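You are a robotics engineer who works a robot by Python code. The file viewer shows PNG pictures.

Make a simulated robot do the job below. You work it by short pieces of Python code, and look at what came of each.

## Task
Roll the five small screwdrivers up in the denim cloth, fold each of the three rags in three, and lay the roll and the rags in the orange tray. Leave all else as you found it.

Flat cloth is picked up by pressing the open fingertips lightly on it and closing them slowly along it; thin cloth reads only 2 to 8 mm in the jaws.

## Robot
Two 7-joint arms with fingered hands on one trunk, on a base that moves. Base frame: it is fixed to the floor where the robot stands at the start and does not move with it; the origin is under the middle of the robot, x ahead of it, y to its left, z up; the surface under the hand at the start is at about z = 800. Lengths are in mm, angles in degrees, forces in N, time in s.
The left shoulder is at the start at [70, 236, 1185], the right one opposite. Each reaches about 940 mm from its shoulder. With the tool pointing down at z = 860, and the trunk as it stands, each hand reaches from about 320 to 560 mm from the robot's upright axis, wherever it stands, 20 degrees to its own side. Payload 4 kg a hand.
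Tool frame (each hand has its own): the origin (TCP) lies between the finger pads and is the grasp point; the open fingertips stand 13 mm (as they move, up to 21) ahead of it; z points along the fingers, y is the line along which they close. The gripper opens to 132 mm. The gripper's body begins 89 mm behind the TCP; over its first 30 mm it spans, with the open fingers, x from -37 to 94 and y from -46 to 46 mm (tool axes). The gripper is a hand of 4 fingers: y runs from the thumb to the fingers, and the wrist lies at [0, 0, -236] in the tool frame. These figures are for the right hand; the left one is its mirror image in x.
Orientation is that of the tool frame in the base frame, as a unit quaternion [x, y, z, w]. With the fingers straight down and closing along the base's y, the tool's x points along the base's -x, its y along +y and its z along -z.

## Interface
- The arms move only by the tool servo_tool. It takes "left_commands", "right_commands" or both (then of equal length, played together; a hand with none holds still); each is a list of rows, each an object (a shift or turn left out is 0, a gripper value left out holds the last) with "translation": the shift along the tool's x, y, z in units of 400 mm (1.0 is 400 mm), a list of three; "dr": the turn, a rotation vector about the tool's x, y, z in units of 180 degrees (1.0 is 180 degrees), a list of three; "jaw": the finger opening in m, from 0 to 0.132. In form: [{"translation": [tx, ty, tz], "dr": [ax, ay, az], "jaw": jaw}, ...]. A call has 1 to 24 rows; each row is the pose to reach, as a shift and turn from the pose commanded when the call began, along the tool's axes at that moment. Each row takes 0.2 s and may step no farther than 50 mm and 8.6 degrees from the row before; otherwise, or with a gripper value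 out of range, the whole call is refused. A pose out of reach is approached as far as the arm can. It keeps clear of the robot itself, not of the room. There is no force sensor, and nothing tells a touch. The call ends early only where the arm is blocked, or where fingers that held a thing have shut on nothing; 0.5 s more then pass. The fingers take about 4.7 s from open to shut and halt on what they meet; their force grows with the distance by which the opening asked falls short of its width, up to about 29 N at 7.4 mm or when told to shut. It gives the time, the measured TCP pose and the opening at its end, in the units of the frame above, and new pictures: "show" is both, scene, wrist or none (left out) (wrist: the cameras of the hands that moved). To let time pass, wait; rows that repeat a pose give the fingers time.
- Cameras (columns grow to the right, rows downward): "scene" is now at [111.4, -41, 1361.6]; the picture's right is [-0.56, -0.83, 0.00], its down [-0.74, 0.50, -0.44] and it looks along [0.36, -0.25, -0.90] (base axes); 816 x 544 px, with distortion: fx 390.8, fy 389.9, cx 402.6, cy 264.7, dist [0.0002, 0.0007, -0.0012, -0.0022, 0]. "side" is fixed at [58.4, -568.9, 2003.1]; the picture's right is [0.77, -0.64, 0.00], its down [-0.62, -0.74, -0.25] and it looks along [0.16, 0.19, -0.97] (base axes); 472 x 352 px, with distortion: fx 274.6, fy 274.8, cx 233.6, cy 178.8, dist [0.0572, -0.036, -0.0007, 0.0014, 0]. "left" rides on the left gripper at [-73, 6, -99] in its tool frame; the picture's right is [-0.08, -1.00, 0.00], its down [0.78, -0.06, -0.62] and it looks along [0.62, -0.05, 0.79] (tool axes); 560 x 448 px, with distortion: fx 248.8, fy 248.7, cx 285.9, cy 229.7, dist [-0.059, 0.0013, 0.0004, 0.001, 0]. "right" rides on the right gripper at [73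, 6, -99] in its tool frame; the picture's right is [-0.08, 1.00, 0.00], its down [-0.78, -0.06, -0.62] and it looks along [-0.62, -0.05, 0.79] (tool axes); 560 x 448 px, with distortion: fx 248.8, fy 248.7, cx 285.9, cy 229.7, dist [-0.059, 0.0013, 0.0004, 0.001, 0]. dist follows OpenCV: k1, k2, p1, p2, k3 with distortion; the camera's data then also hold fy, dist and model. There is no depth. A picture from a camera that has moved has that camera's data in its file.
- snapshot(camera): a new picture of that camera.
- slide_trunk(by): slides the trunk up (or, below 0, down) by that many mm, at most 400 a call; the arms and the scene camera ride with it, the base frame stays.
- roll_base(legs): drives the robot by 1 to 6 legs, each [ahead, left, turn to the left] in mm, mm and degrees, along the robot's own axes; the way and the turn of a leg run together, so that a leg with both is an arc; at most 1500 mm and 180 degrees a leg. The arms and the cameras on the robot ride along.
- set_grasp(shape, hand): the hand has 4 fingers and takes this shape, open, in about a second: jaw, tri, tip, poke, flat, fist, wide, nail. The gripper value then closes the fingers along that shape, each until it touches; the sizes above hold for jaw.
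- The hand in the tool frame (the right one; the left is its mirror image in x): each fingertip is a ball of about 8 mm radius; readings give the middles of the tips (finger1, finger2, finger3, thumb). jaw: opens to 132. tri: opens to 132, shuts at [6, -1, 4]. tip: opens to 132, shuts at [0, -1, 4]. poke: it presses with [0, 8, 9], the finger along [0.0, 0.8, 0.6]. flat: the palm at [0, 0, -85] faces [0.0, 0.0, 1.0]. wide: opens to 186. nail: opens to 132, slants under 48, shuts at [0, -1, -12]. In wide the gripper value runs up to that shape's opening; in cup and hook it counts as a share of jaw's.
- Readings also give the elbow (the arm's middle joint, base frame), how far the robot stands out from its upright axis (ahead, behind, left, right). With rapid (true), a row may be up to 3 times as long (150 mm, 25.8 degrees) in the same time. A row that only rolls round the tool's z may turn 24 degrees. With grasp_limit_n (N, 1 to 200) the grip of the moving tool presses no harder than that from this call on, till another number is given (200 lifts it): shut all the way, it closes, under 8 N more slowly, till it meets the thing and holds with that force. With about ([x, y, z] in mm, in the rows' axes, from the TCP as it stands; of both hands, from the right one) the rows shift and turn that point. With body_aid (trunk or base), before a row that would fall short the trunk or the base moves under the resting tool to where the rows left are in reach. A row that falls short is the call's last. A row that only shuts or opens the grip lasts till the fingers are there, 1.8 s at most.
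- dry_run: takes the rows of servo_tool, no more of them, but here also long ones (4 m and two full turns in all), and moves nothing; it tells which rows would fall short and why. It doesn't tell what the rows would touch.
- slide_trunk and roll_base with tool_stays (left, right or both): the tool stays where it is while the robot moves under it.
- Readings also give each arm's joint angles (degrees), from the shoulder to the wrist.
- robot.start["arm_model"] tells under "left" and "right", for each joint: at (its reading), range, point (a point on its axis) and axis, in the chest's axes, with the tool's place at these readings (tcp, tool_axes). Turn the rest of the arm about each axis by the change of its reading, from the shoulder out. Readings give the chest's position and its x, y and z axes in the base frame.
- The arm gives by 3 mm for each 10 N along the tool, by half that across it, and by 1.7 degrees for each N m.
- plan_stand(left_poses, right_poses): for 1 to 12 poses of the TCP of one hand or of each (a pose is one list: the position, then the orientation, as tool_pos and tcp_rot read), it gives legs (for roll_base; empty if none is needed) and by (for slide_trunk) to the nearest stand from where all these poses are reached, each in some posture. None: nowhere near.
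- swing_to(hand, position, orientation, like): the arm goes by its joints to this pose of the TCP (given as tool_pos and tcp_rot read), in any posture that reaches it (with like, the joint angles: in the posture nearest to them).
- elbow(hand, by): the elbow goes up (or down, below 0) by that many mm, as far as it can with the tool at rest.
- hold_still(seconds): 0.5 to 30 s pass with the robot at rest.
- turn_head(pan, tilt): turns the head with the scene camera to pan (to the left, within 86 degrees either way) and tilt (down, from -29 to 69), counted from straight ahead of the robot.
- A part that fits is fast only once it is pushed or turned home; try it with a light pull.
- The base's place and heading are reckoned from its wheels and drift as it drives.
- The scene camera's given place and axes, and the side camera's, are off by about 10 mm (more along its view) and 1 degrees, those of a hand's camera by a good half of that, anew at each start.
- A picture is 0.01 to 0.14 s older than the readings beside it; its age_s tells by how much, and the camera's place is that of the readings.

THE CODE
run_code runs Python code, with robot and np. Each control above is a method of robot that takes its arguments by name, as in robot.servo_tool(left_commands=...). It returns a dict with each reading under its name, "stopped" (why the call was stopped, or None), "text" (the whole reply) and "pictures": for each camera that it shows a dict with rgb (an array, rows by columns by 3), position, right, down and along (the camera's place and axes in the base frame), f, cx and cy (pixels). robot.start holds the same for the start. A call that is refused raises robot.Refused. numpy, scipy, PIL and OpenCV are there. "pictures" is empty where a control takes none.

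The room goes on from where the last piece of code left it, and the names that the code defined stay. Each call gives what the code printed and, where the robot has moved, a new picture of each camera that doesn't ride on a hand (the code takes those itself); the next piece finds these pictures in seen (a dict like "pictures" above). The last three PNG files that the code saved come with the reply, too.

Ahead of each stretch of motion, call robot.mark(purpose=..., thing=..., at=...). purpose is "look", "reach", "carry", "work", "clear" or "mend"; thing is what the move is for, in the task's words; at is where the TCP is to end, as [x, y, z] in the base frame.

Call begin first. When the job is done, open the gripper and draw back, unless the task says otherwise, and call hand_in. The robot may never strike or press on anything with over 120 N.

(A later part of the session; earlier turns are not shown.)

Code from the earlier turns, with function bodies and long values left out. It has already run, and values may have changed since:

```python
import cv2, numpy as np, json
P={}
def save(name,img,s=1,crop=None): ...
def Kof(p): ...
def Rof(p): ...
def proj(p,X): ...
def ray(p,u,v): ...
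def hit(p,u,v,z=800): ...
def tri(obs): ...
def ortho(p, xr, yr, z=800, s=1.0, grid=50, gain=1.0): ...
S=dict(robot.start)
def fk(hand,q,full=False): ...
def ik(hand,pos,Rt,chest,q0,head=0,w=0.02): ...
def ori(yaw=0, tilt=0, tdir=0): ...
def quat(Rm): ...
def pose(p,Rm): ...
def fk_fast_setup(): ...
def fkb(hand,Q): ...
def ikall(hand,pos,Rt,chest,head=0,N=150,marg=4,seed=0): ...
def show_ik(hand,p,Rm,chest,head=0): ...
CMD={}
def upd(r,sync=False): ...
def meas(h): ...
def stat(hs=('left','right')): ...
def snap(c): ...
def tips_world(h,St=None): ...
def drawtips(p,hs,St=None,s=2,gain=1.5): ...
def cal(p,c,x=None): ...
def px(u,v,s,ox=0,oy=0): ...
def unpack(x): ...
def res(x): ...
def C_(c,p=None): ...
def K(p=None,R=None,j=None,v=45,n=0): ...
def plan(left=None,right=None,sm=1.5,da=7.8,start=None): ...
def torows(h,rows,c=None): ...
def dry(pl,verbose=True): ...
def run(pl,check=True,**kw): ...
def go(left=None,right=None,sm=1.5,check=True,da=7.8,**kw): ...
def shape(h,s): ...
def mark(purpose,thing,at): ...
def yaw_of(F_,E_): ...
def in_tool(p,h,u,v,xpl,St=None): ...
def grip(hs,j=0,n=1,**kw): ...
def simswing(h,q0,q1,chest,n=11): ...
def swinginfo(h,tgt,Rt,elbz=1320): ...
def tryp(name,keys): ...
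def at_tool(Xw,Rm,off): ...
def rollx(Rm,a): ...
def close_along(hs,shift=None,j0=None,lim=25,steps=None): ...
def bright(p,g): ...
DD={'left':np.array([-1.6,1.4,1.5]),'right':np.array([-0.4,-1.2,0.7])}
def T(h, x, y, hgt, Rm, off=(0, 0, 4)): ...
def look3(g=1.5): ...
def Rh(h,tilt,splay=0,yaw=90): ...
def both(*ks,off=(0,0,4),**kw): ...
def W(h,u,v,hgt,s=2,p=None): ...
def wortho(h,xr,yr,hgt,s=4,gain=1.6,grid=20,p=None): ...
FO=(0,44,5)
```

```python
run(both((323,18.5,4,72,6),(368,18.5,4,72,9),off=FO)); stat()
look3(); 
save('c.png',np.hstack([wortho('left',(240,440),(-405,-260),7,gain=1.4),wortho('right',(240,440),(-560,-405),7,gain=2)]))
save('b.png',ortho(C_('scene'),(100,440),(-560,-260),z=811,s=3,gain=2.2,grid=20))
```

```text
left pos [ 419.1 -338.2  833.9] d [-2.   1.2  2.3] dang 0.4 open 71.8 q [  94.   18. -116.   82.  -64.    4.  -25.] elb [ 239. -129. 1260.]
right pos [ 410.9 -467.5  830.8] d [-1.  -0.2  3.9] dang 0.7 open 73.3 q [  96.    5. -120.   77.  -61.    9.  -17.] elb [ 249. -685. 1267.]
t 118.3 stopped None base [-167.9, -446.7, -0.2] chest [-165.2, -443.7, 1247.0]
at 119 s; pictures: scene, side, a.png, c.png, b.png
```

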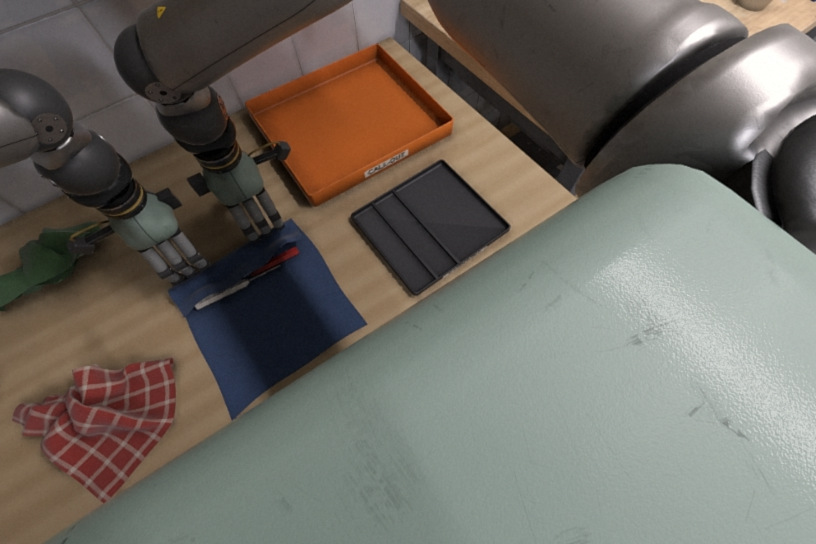

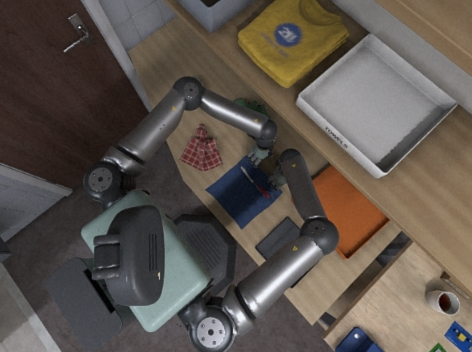

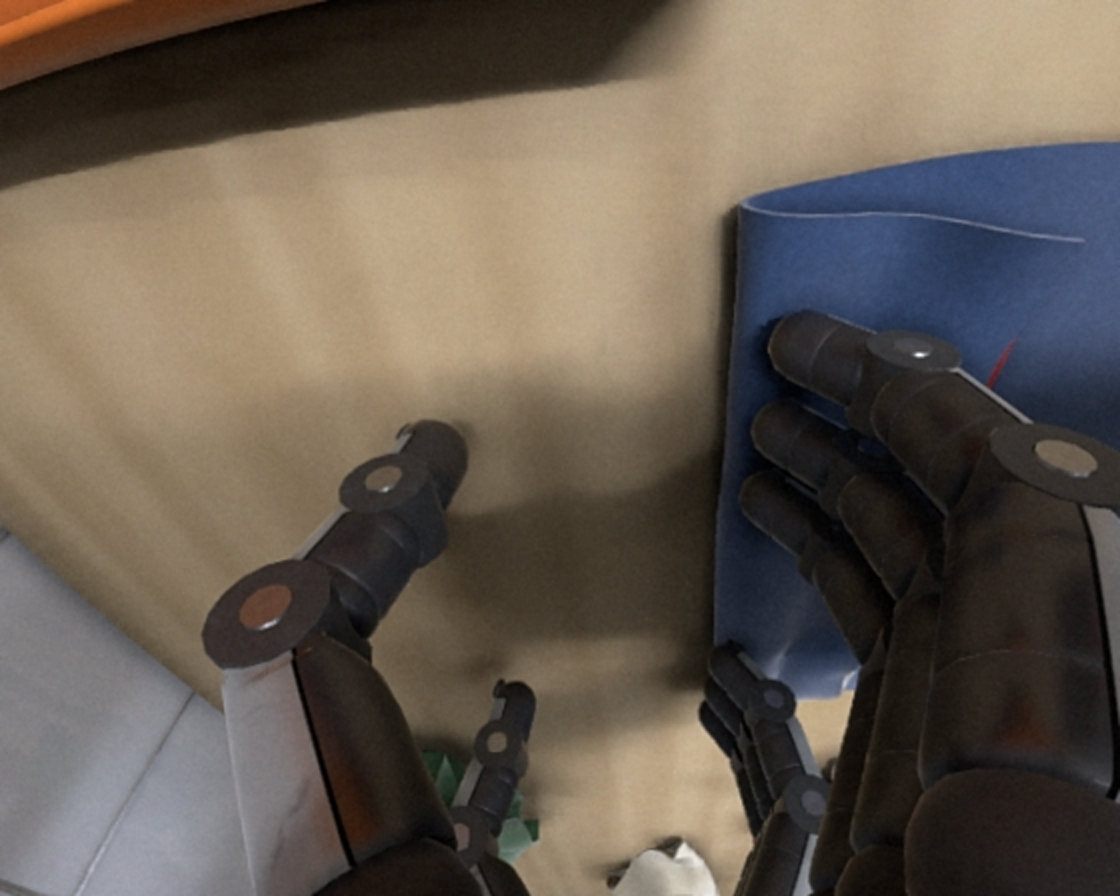

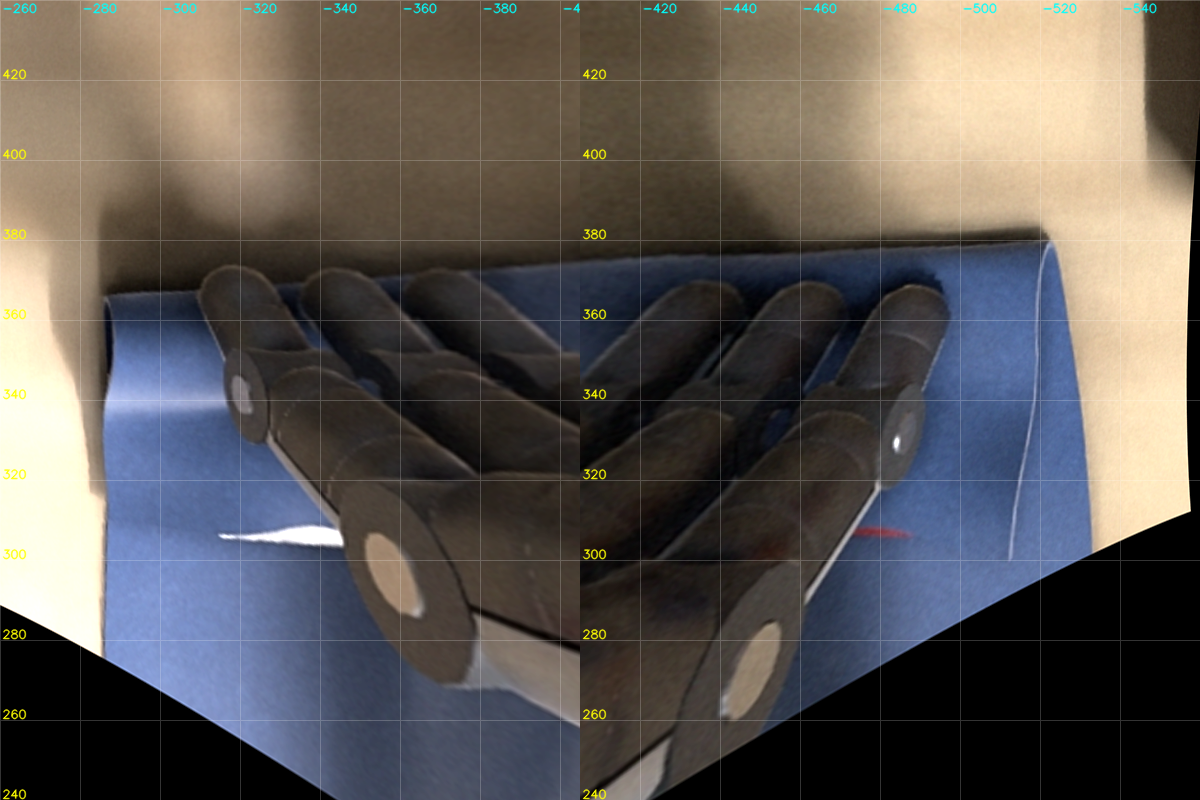

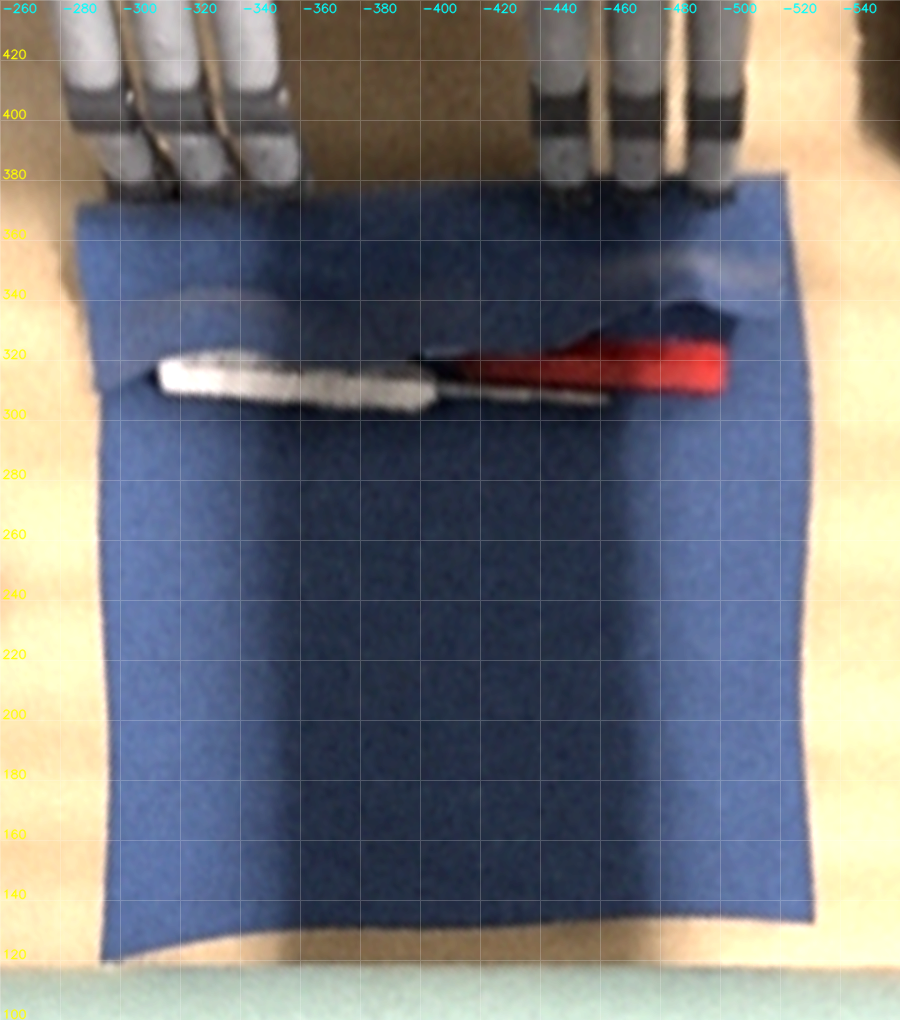

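```python
YL,YR=-333,-477; XS=-2.5
mark('reach','denim cloth',[168,-474,810])
c={h:CMD[h] for h in('left','right')}
pl1=both((412,48,4,60,18),(180,48,-2.5,42,45),(167,18,-2.5,42,22),(167,4.5,-2.5,42,7))
run(pl1); stat()
def press_fix(hs,want=2.8,tol=0.9):
    ks={}
    for h in hs:
        d=(meas(h)[0]-CMD[h][0])[2]-DD[h][2]
        if abs(d-want)>tol: ks[h]=[K(CMD[h][0]+[0,0,(d-want)*1.1],v=5)]
    if ks: go(sm=0.5,check=False,**ks); stat(list(ks))
press_fix(['left','right'])
look3()
```

```text
left pos [ 171.9 -335.6  817. ] d [-2.4  1.8  3.5] dang 0.2 open 42.2 q [  91.   26. -116.  126.  -68.  -12.    6.] elb [ 223.  -78. 1239.]
right pos [ 170.6 -472.7  813.9] d [ 0.5 -0.4  5.1] dang 1.0 open 42.9 q [  93.   11. -117.  120.  -65.   -9.   16.] elb [ 247. -718. 1250.]
t 122.0 stopped None base [-167.9, -446.8, -0.2] chest [-166.6, -444.1, 1245.9]
right pos [ 170.3 -472.7  814.4] d [ 0.2 -0.4  3.8] dang 1.0 open 41.8 q [  93.   11. -117.  120.  -65.   -9.   16.] elb [ 247. -717. 1250.]
t 122.8 stopped None base [-167.9, -446.7, -0.2] chest [-166.7, -444.1, 1245.7]
at 123 s; pictures: scene, side, a.png, b.png
```

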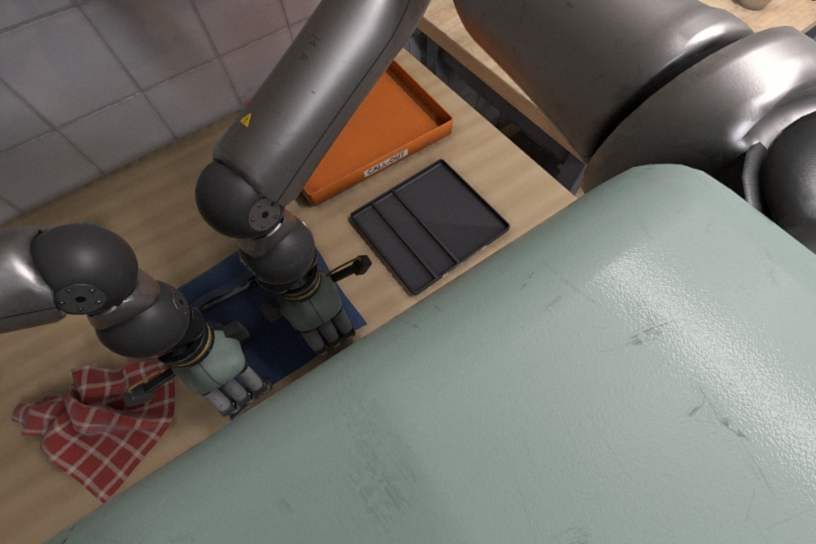

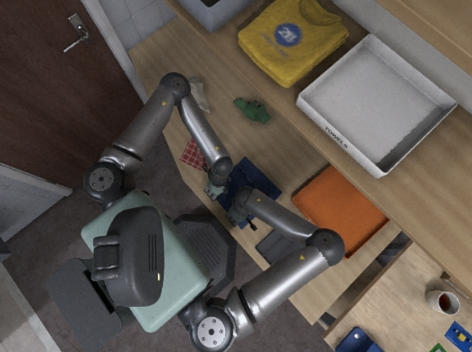

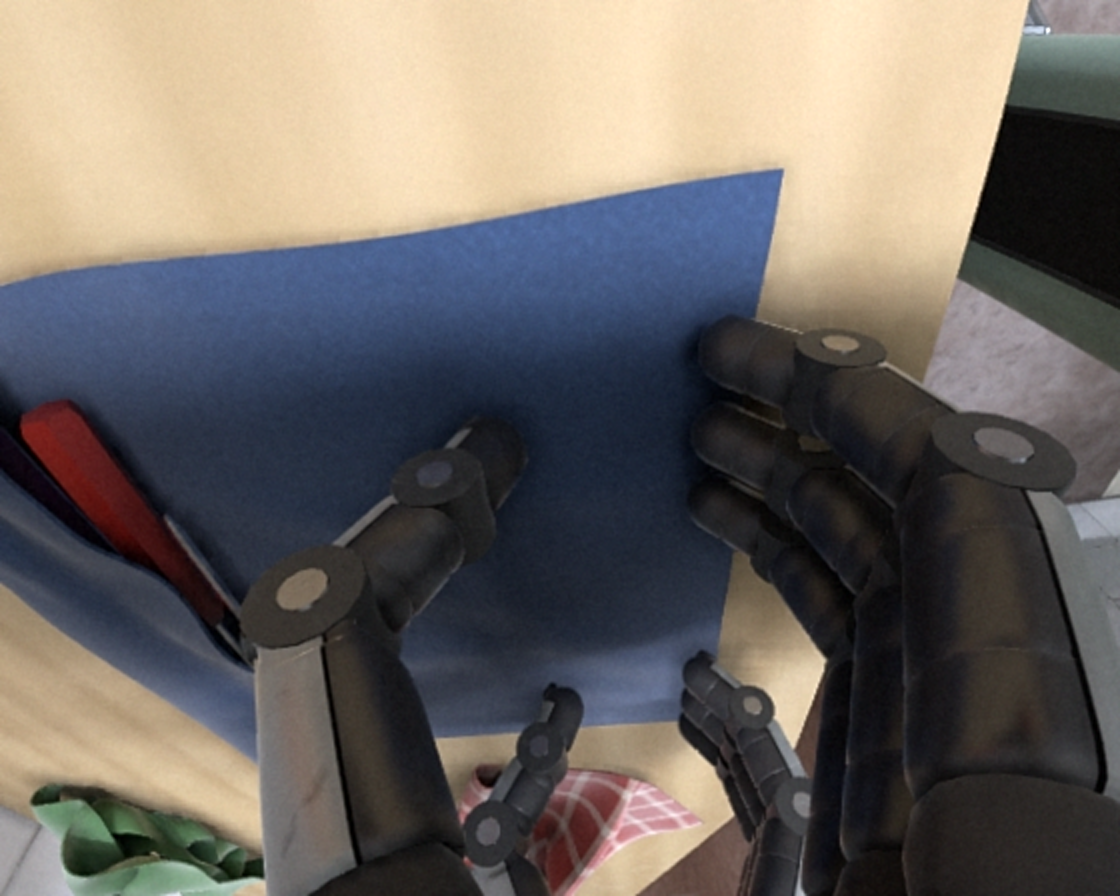

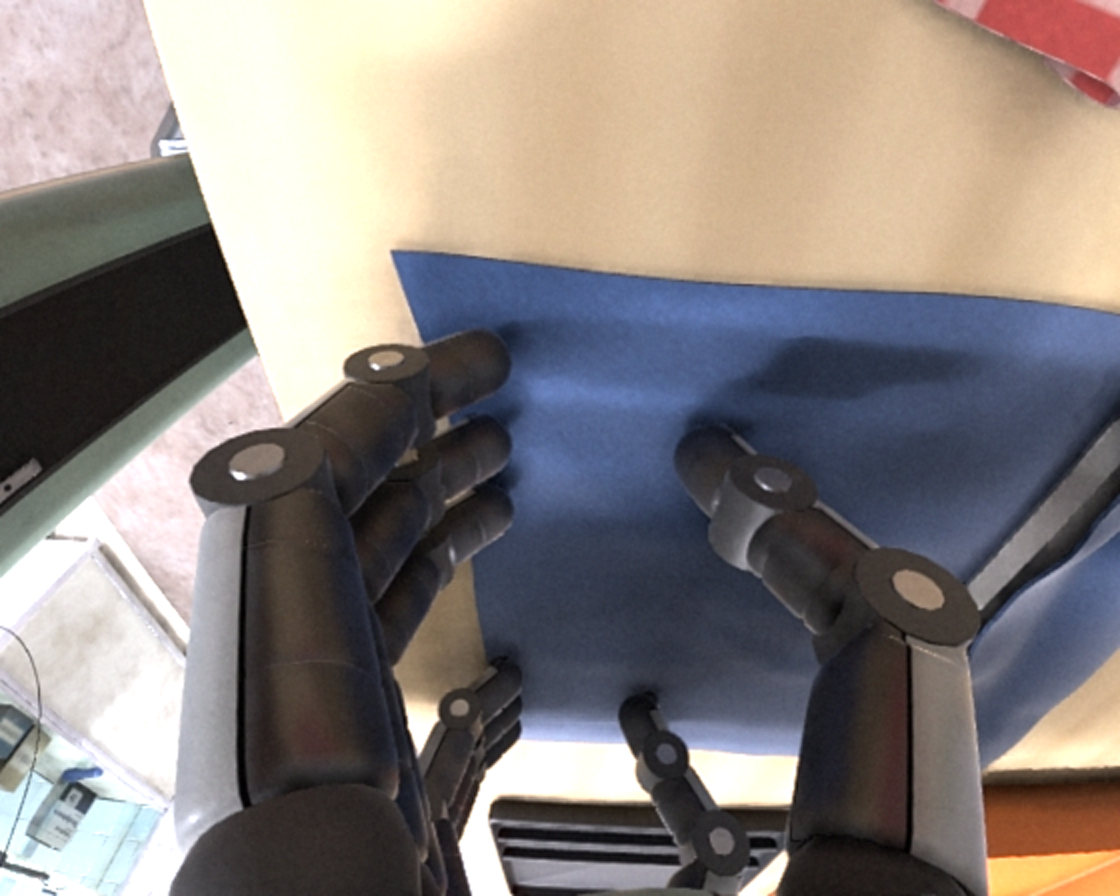

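```python
close_along(['left','right'],[8,0,0],steps=[38,34,30,26,22,18,14,0,0,0,0]); stat(); print(S['left_fingertips'],S['right_fingertips'])
look3()
save('c.png',ortho(C_('scene'),(200,440),(-560,-260),z=815,s=3,gain=2.4,grid=20))
```

```text
STOPPED time_s: 129.2
left_tool_pos: [180.9, -336.1, 818.1]
left_tcp_rot: [0.708, -0.706, -0.017, 0.018]
left_opening: 0.0
left_shape: jaw
left_fingertips: [[-23.6, -11.0, -1.3], [0.7, 11.4, 8.8], [23.0, -11.8, -0.7], [-0.4, 1.1, 2.4]]
left_joint angles: [91.6, 26.6, -115.9, 124.8, -67.8, -10.3, 5.3]
left_elbow: [222.9, -77.0, 1240.9]
right_tool_pos: [178.0, -472.5, 813.4]
right_tcp_rot: [0.708, -0.706, -0.016, 0.014]
right_opening: 3.0
right_shape: jaw
right_fingertips: [[22.2, -0.6, 0.3], [-0.5, 13.1, 5.6], [-22.7, -0.9, 1.2], [0.1, -3.3, 0.1]]
right_joint angles: [93.0, 11.6, -117.0, 118.2, -64.4, -7.2, 13.7]
right_elbow: [247.0, -720.9, 1250.0]
left joints allow a turn about the tool's z of: [180.0, -170.0]
right joints allow a turn about the tool's z of: [160.0, -200.0]
trunk travel left (down, up): [-725.0, 215.0]
robot x, y, heading: [-167.9, -446.7, -0.2]
stands out: [480.0, 290.0, 440.0, 360.0]
chest position: [-165.3, -443.7, 1245.5]
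chest axes: [[1.0, 0.0019, -0.0035], [-0.0019, 1.0, -0.0005], [0.0035, 0.0005, 1.0]]
head pan, tilt: [-34.2, 63.6]
stopped in row 11 (left hand): the held thing left the tool; the commanded pose is now the measured one
Traceback (most recent call last):
  File "code53", line 2, in <module>
    close_along(['left','right'],[8,0,0],steps=[38,34,30,26,22,18,14,0,0,0,0]); stat(); print(S['left_fingertips'],S['right_fingertips'])
    ~~~~~~~~~~~^^^^^^^^^^^^^^^^^^^^^^^^^^^^^^^^^^^^^^^^^^^^^^^^^^^^^^^^^^^^^^^
  File "code41", line 13, in close_along
    return run(pl,check=False,grasp_limit_n=lim)
  File "code10", line 50, in run
    raise RuntimeError('stopped')
RuntimeError: stopped
at 130 s; pictures: scene, side
```

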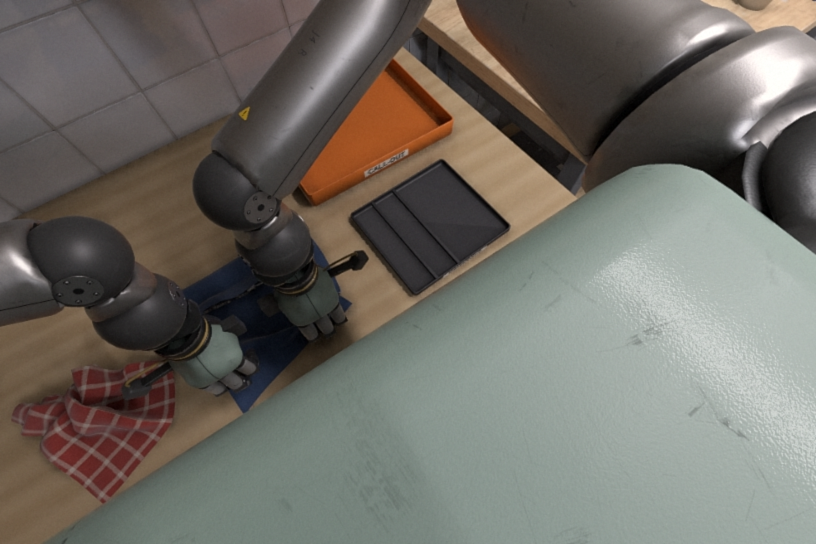

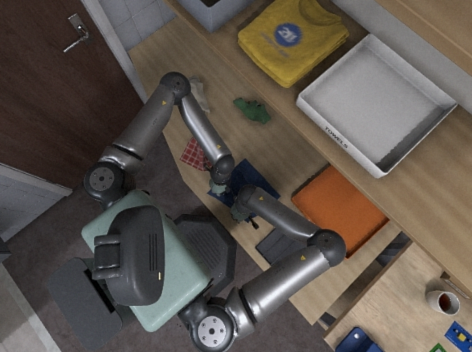

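```python
look3()
save('c.png',ortho(C_('scene'),(100,440),(-560,-260),z=812,s=3,gain=2.4,grid=20))
```

```text
at 133 s; pictures: a.png, b.png, c.png
```

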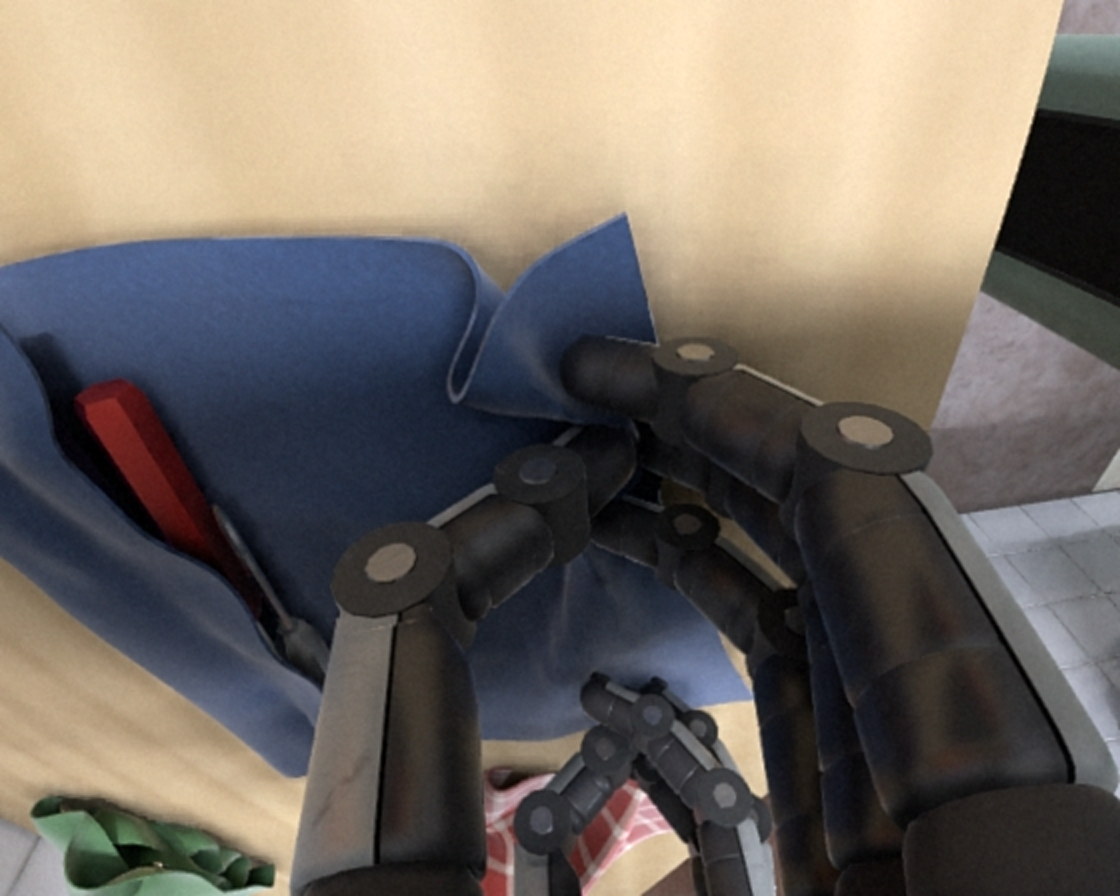

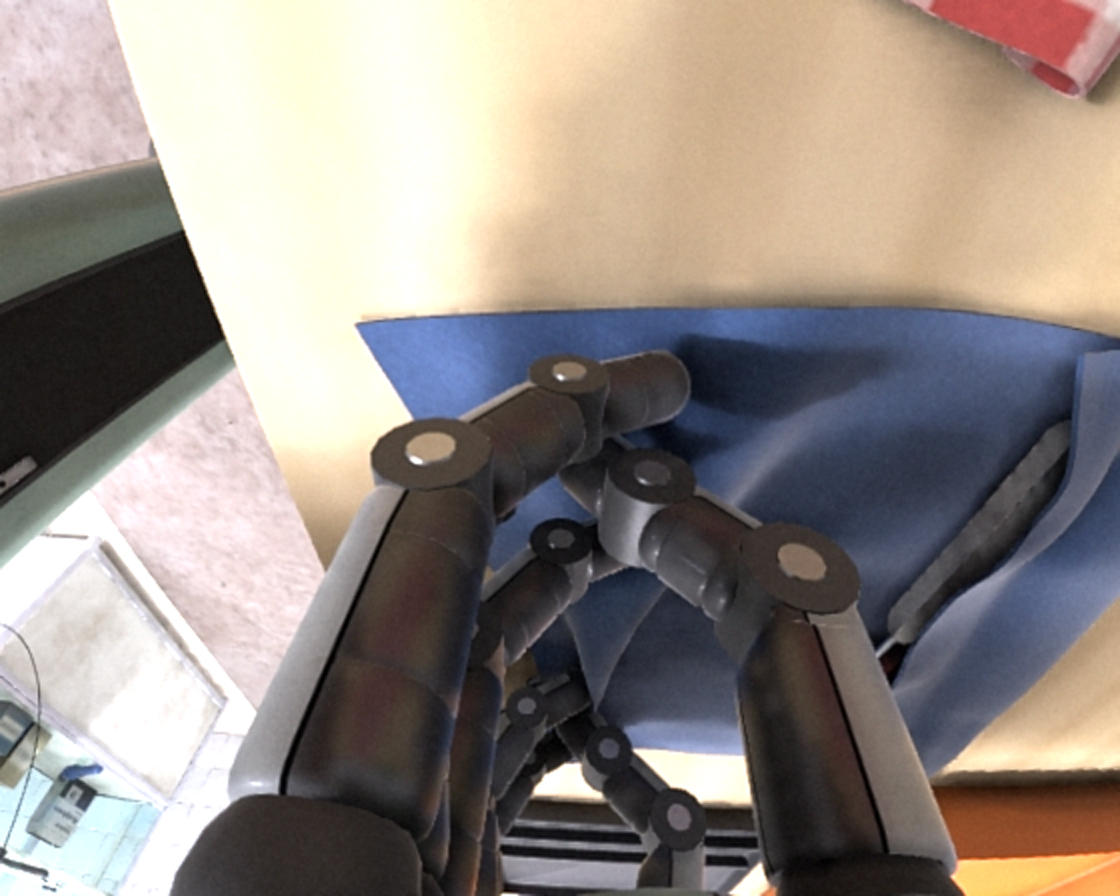

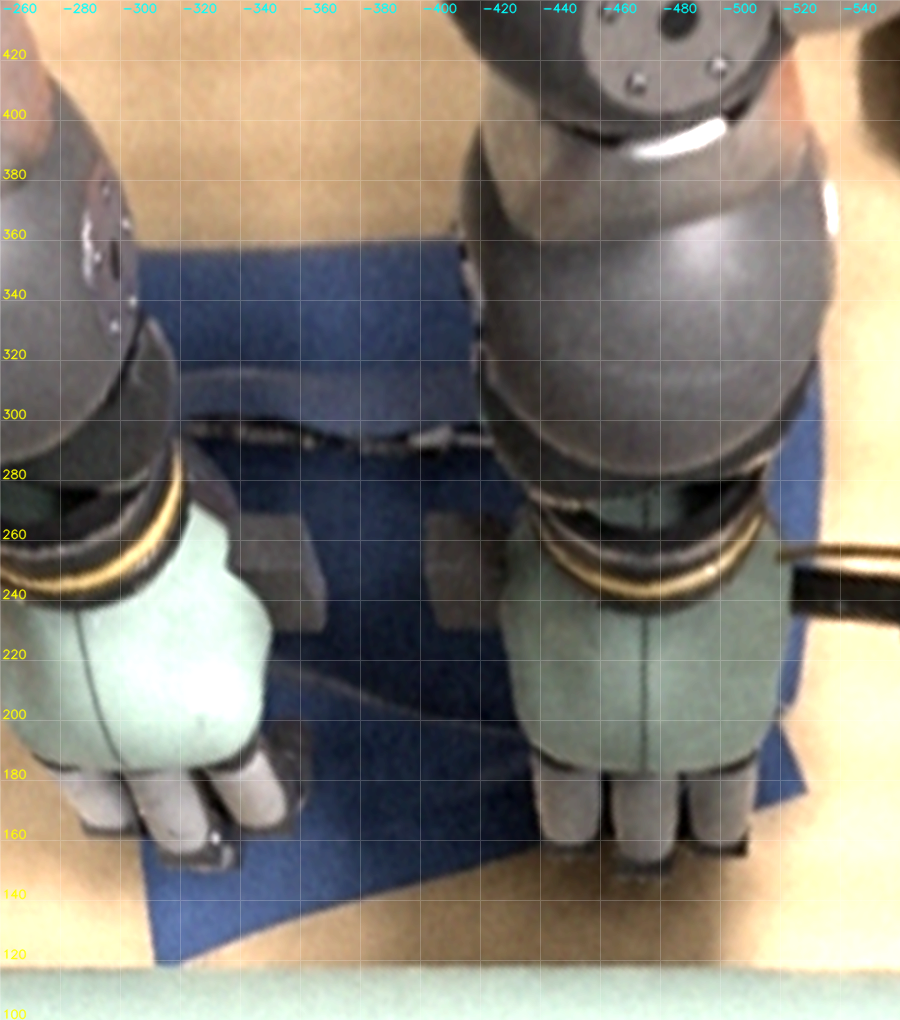

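```python
def free_dd(hs):
    for h in hs: DD[h]=meas(h)[0]-CMD[h][0]
DD={'left':np.zeros(3),'right':np.zeros(3)}
Rt=ori(90,-2.5)
mark('mend','denim cloth',[173,-338,812])
pa=T('left',166,-339,22,Rt)
go(left=[K(CMD['left'][0]+[0,0,12],v=10),K(pa,Rt,44,n=9)]); free_dd(['left']); print(DD)
go(left=[K(T('left',166,-339,3.2,Rt),v=8)]); stat(['left'])
press_fix(['left'],3.2,0.6)
snap('left'); save('b.png',bright(P['left'],1.5),2)
close_along(['left'],[6,0,0],steps=[40,36,32,28,24,20,16,12,0,0,0],lim=16); stat(); print(S['left_fingertips'],S['right_fingertips'])
snap('right'); snap('left'); save('a.png',bright(P['right'],1.5),2); save('c.png',bright(P['left'],1.5),2)
```

```text
{'left': array([ 0.32552245,  0.3       , -0.29619289]), 'right': array([0., 0., 0.])}
left pos [ 174.8 -341.5  816.3] d [1.  0.8 2.3] dang 0.5 open 44.1 q [  91.   26. -116.  126.  -68.  -12.    7.] elb [ 225.  -84. 1237.]
t 137.5 stopped None base [-167.9, -446.7, -0.2] chest [-166.2, -443.8, 1246.0]
left pos [ 180.  -342.4  814.5] d [ 0.2 -0.1  0.5] dang 0.2 open 5.7 q [  91.   26. -116.  124.  -68.  -11.    6.] elb [ 225.  -83. 1236.]
right pos [ 177.6 -472.3  813.8] d [-0.4  0.2  0.4] dang 0.1 open 0.4 q [  93.   12. -117.  118.  -64.   -7.   14.] elb [ 247. -721. 1250.]
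t 141.8 stopped None base [-167.9, -446.7, -0.2] chest [-165.9, -443.8, 1245.9]
[[-23.3, 4.9, 2.8], [0.1, 11.5, 4.4], [22.6, 4.9, 2.4], [0.6, -5.8, 0.5]] [[23.4, -3.7, 0.3], [-0.5, 13.1, 5.6], [-22.5, -3.6, 0.2], [0.1, -3.3, 0.1]]
at 142 s; pictures: scene, side, b.png, a.png, c.png
```

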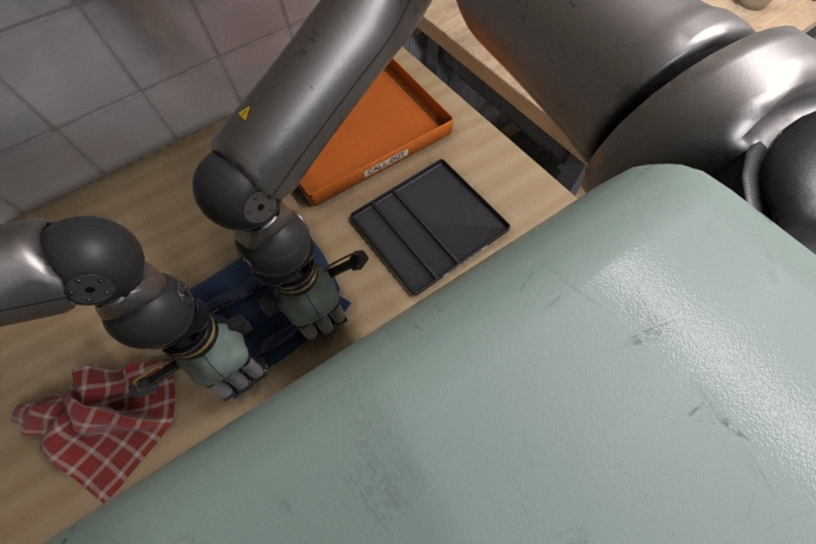

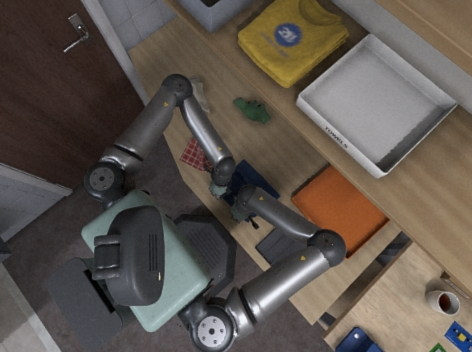

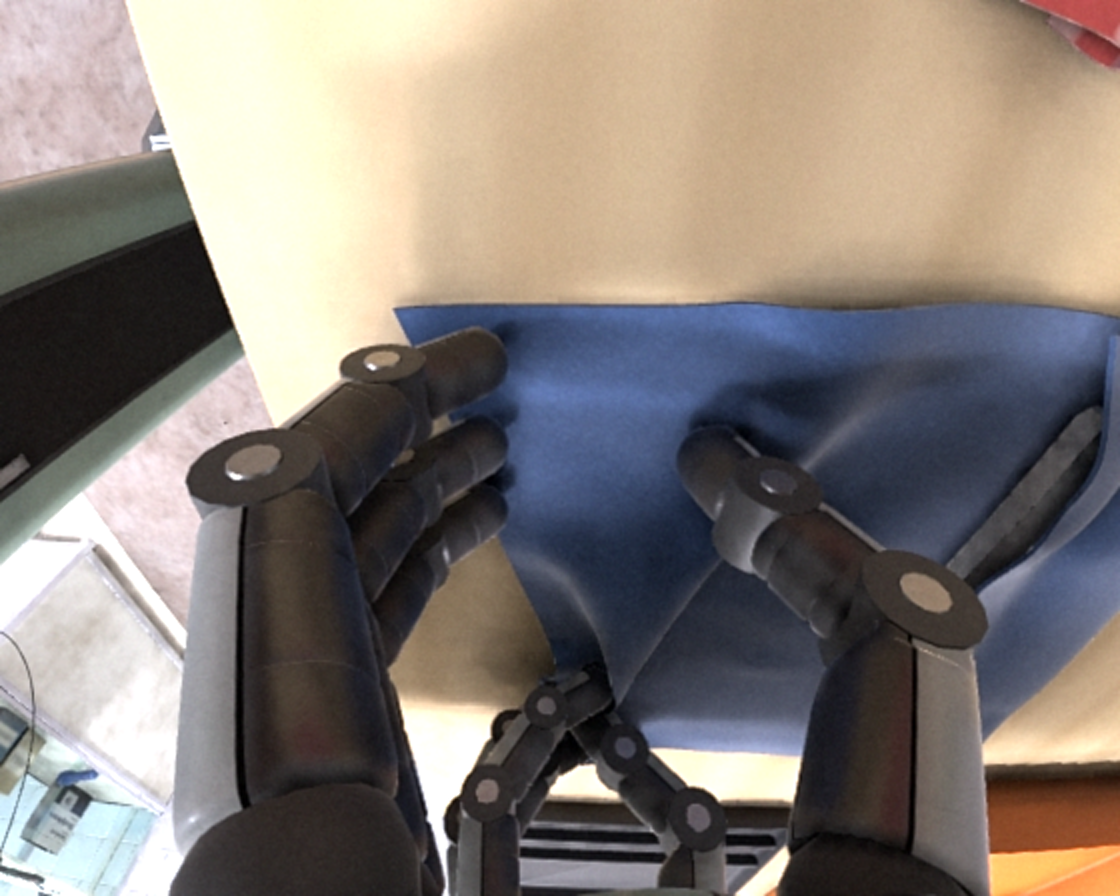

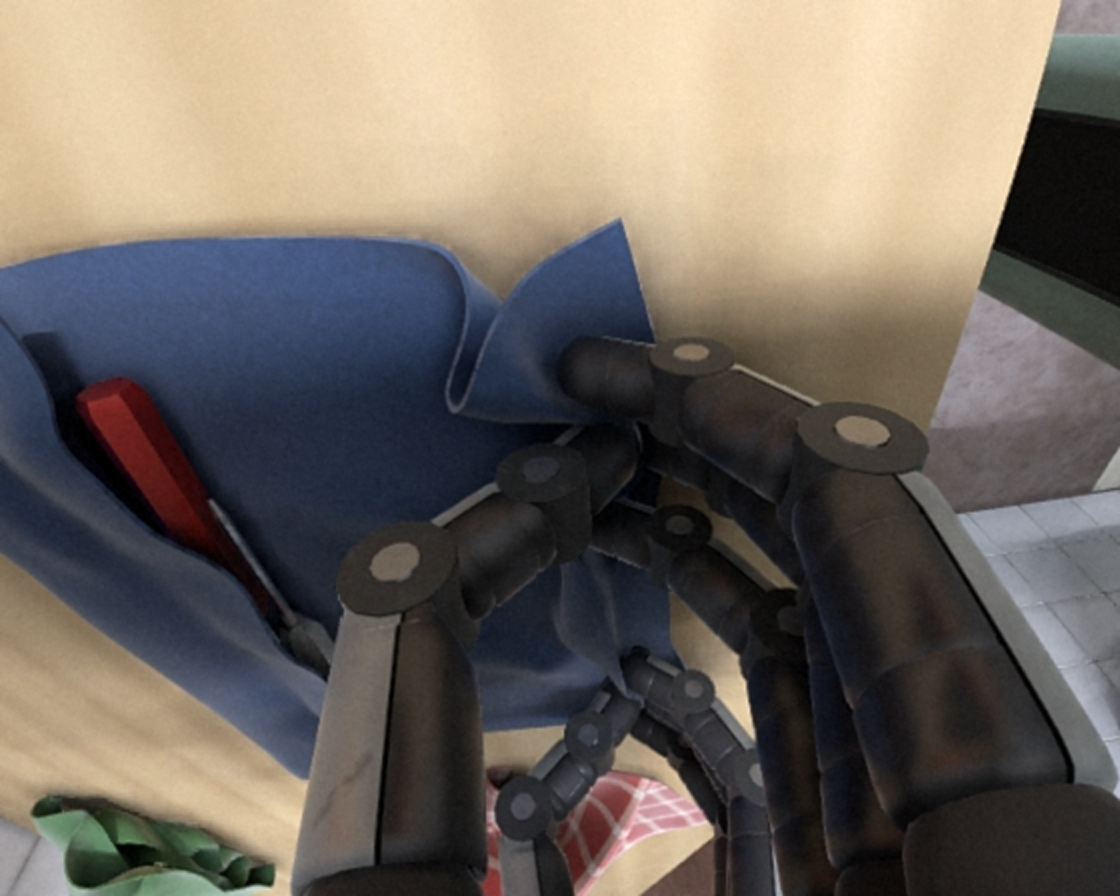

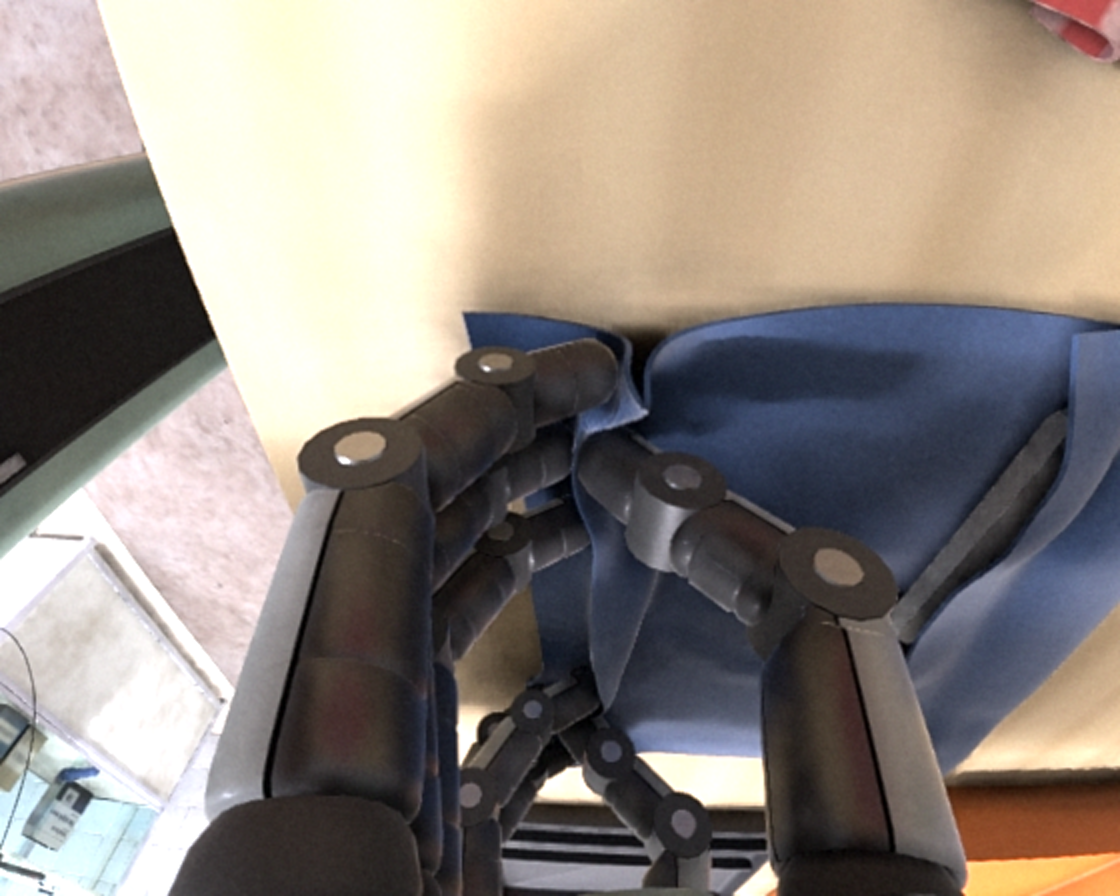

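```python
YL,YR=-337,-477; XS=-2
mark('work','denim cloth',[405,-474,838])
run(both((185,35,-2.5,0,14),(212,70,-2.5,0,22),(255,96,-4,0,26),(305,104,-6,0,26),(355,84,-8,0,26),(388,52,-10,0,20),(405,33,-10,0,12)),grasp_limit_n=16); stat(); print(S['left_fingertips'],S['right_fingertips'])
look3()
save('c.png',ortho(C_('scene'),(200,460),(-560,-260),z=815,s=3,gain=2.4,grid=20))
```

```text
left pos [ 412.  -340.7  843.9] d [ 0.6 -0.4  0.2] dang 0.3 open 0.8 q [  96.    9. -122.   66.  -69.   26.  -33.] elb [ 247. -178. 1265.]
right pos [ 408.1 -473.8  836.6] d [ 0.4 -0.3 -1.3] dang 0.1 open 0.0 q [  95.   -1. -124.   60.  -67.   29.  -27.] elb [ 248. -648. 1258.]
t 145.8 stopped None base [-167.9, -446.7, -0.2] chest [-164.2, -443.6, 1246.0]
[[-22.4, 0.2, 2.5], [-0.2, 12.0, 5.2], [23.0, 2.5, 2.7], [0.0, -3.4, 1.5]] [[23.2, -0.9, 0.7], [0.2, 13.9, 6.1], [-23.1, -0.2, 4.2], [0.2, -1.3, -0.4]]
at 146 s; pictures: scene, side, a.png, b.png, c.png
```

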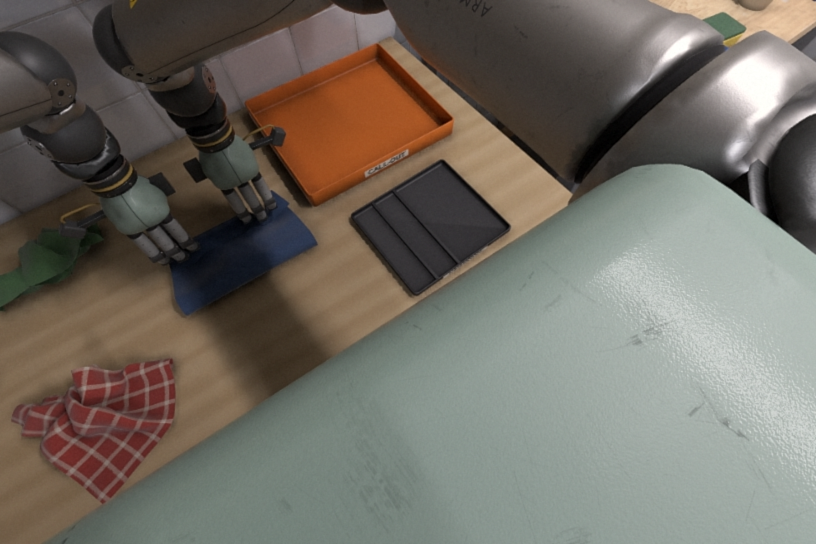

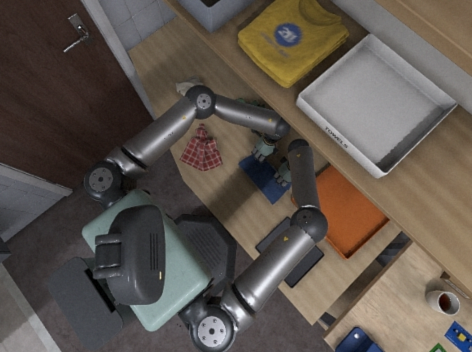

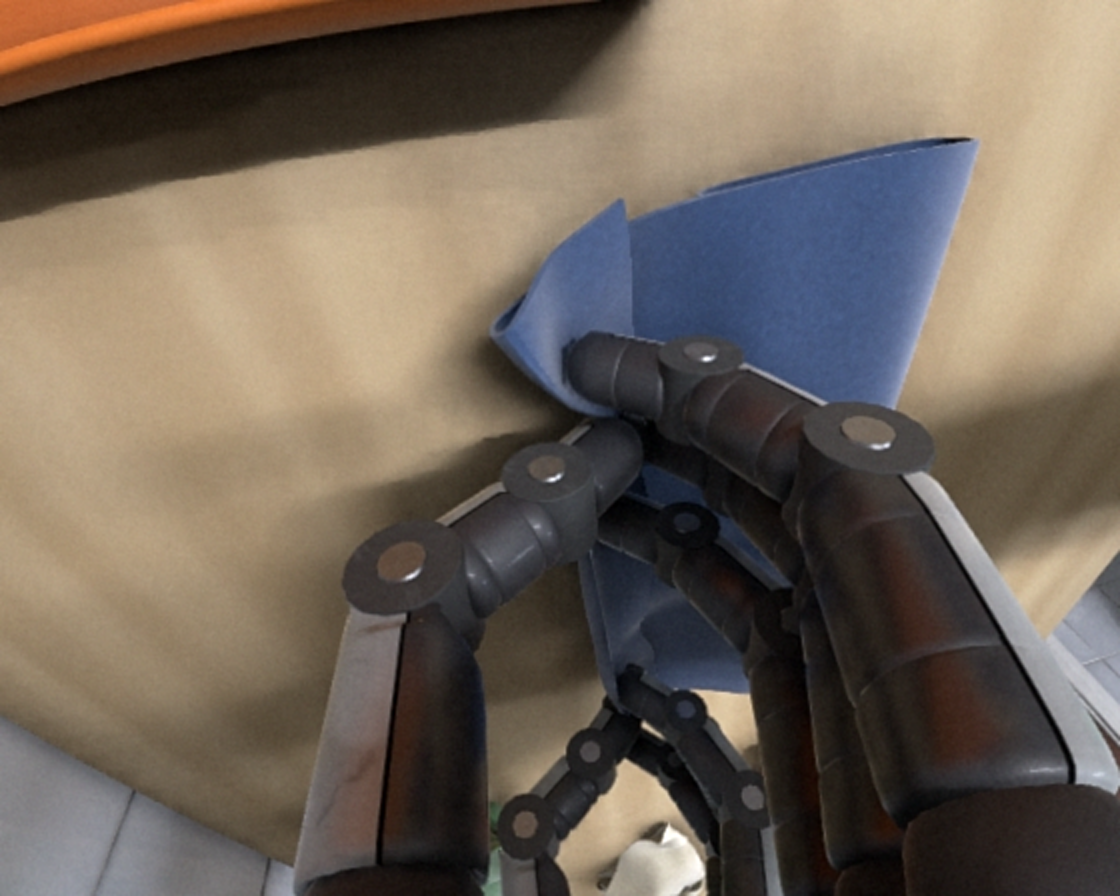

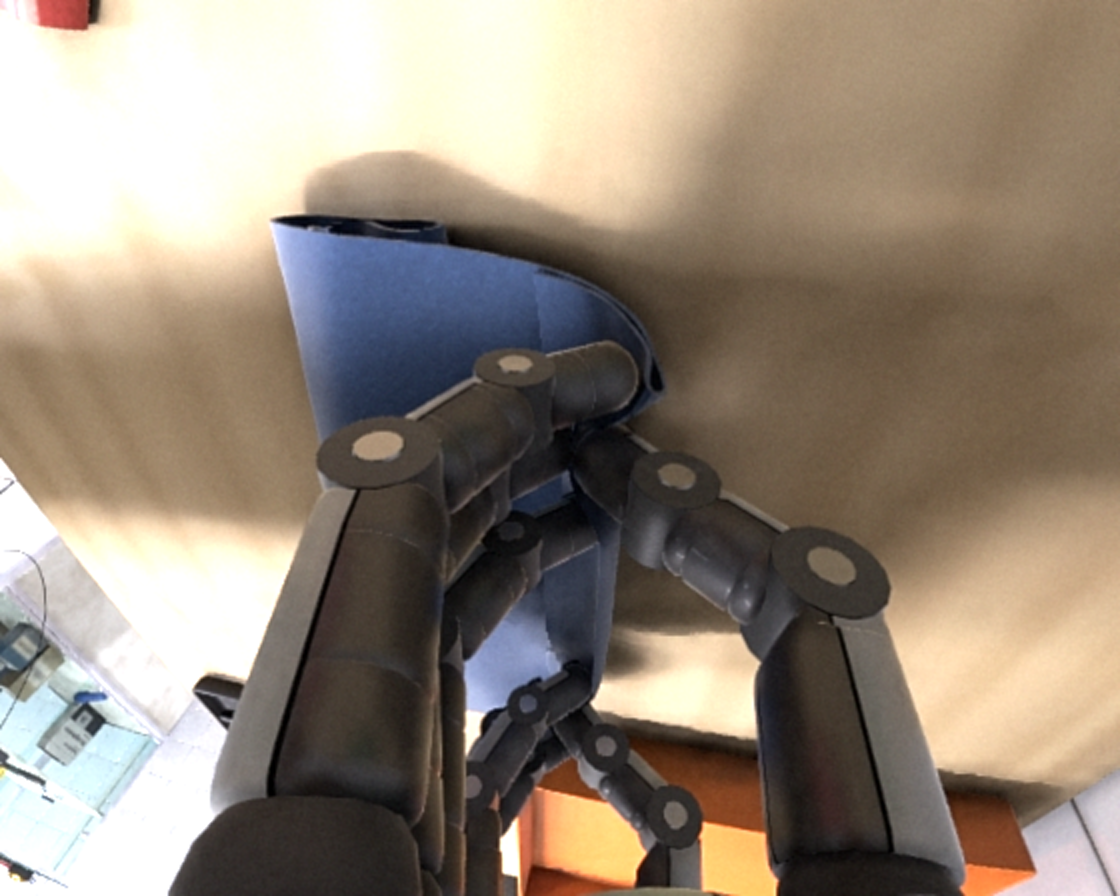

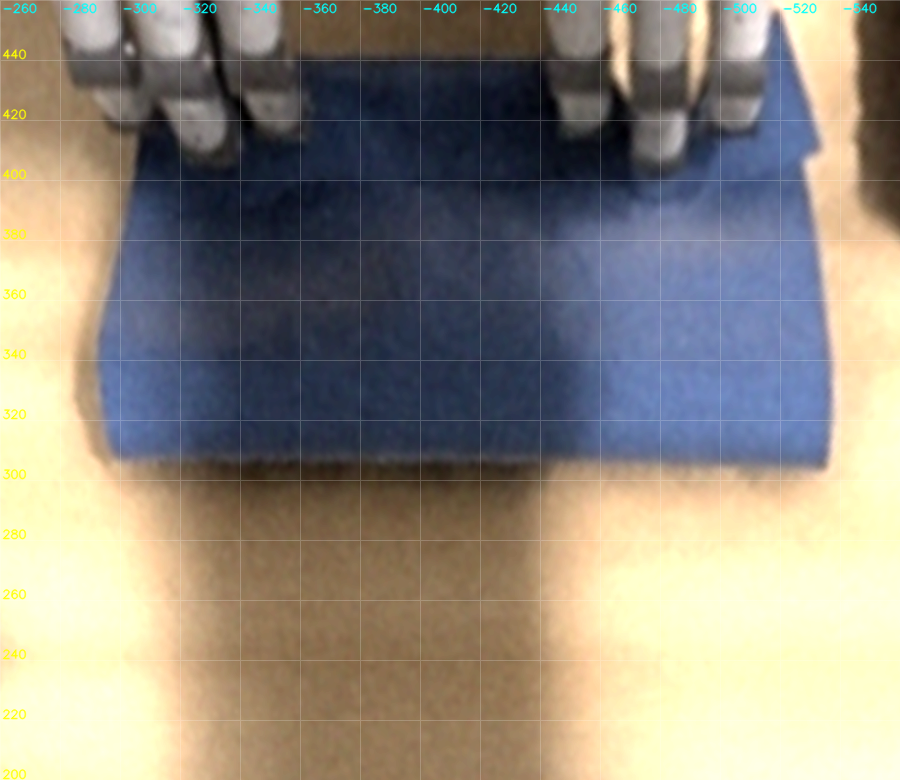

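```python
print('right: front',W('right',978,141,8),'rear',W('right',697,191,5))
print('left: front',W('left',271,221,8),'rear',W('left',445,230,5))
save('a.png',np.vstack([bright(P['left'],1.8)[90:150,120:320],bright(P['right'],2.0)[55:115,300:500]]),7)
```

```text
right: front [ 302.6 -535.7    8. ] rear [ 376.2 -529.1    5. ]
left: front [ 306.8 -295.4    8. ] rear [ 356.5 -294.9    5. ]
at 146 s; pictures: a.png
```

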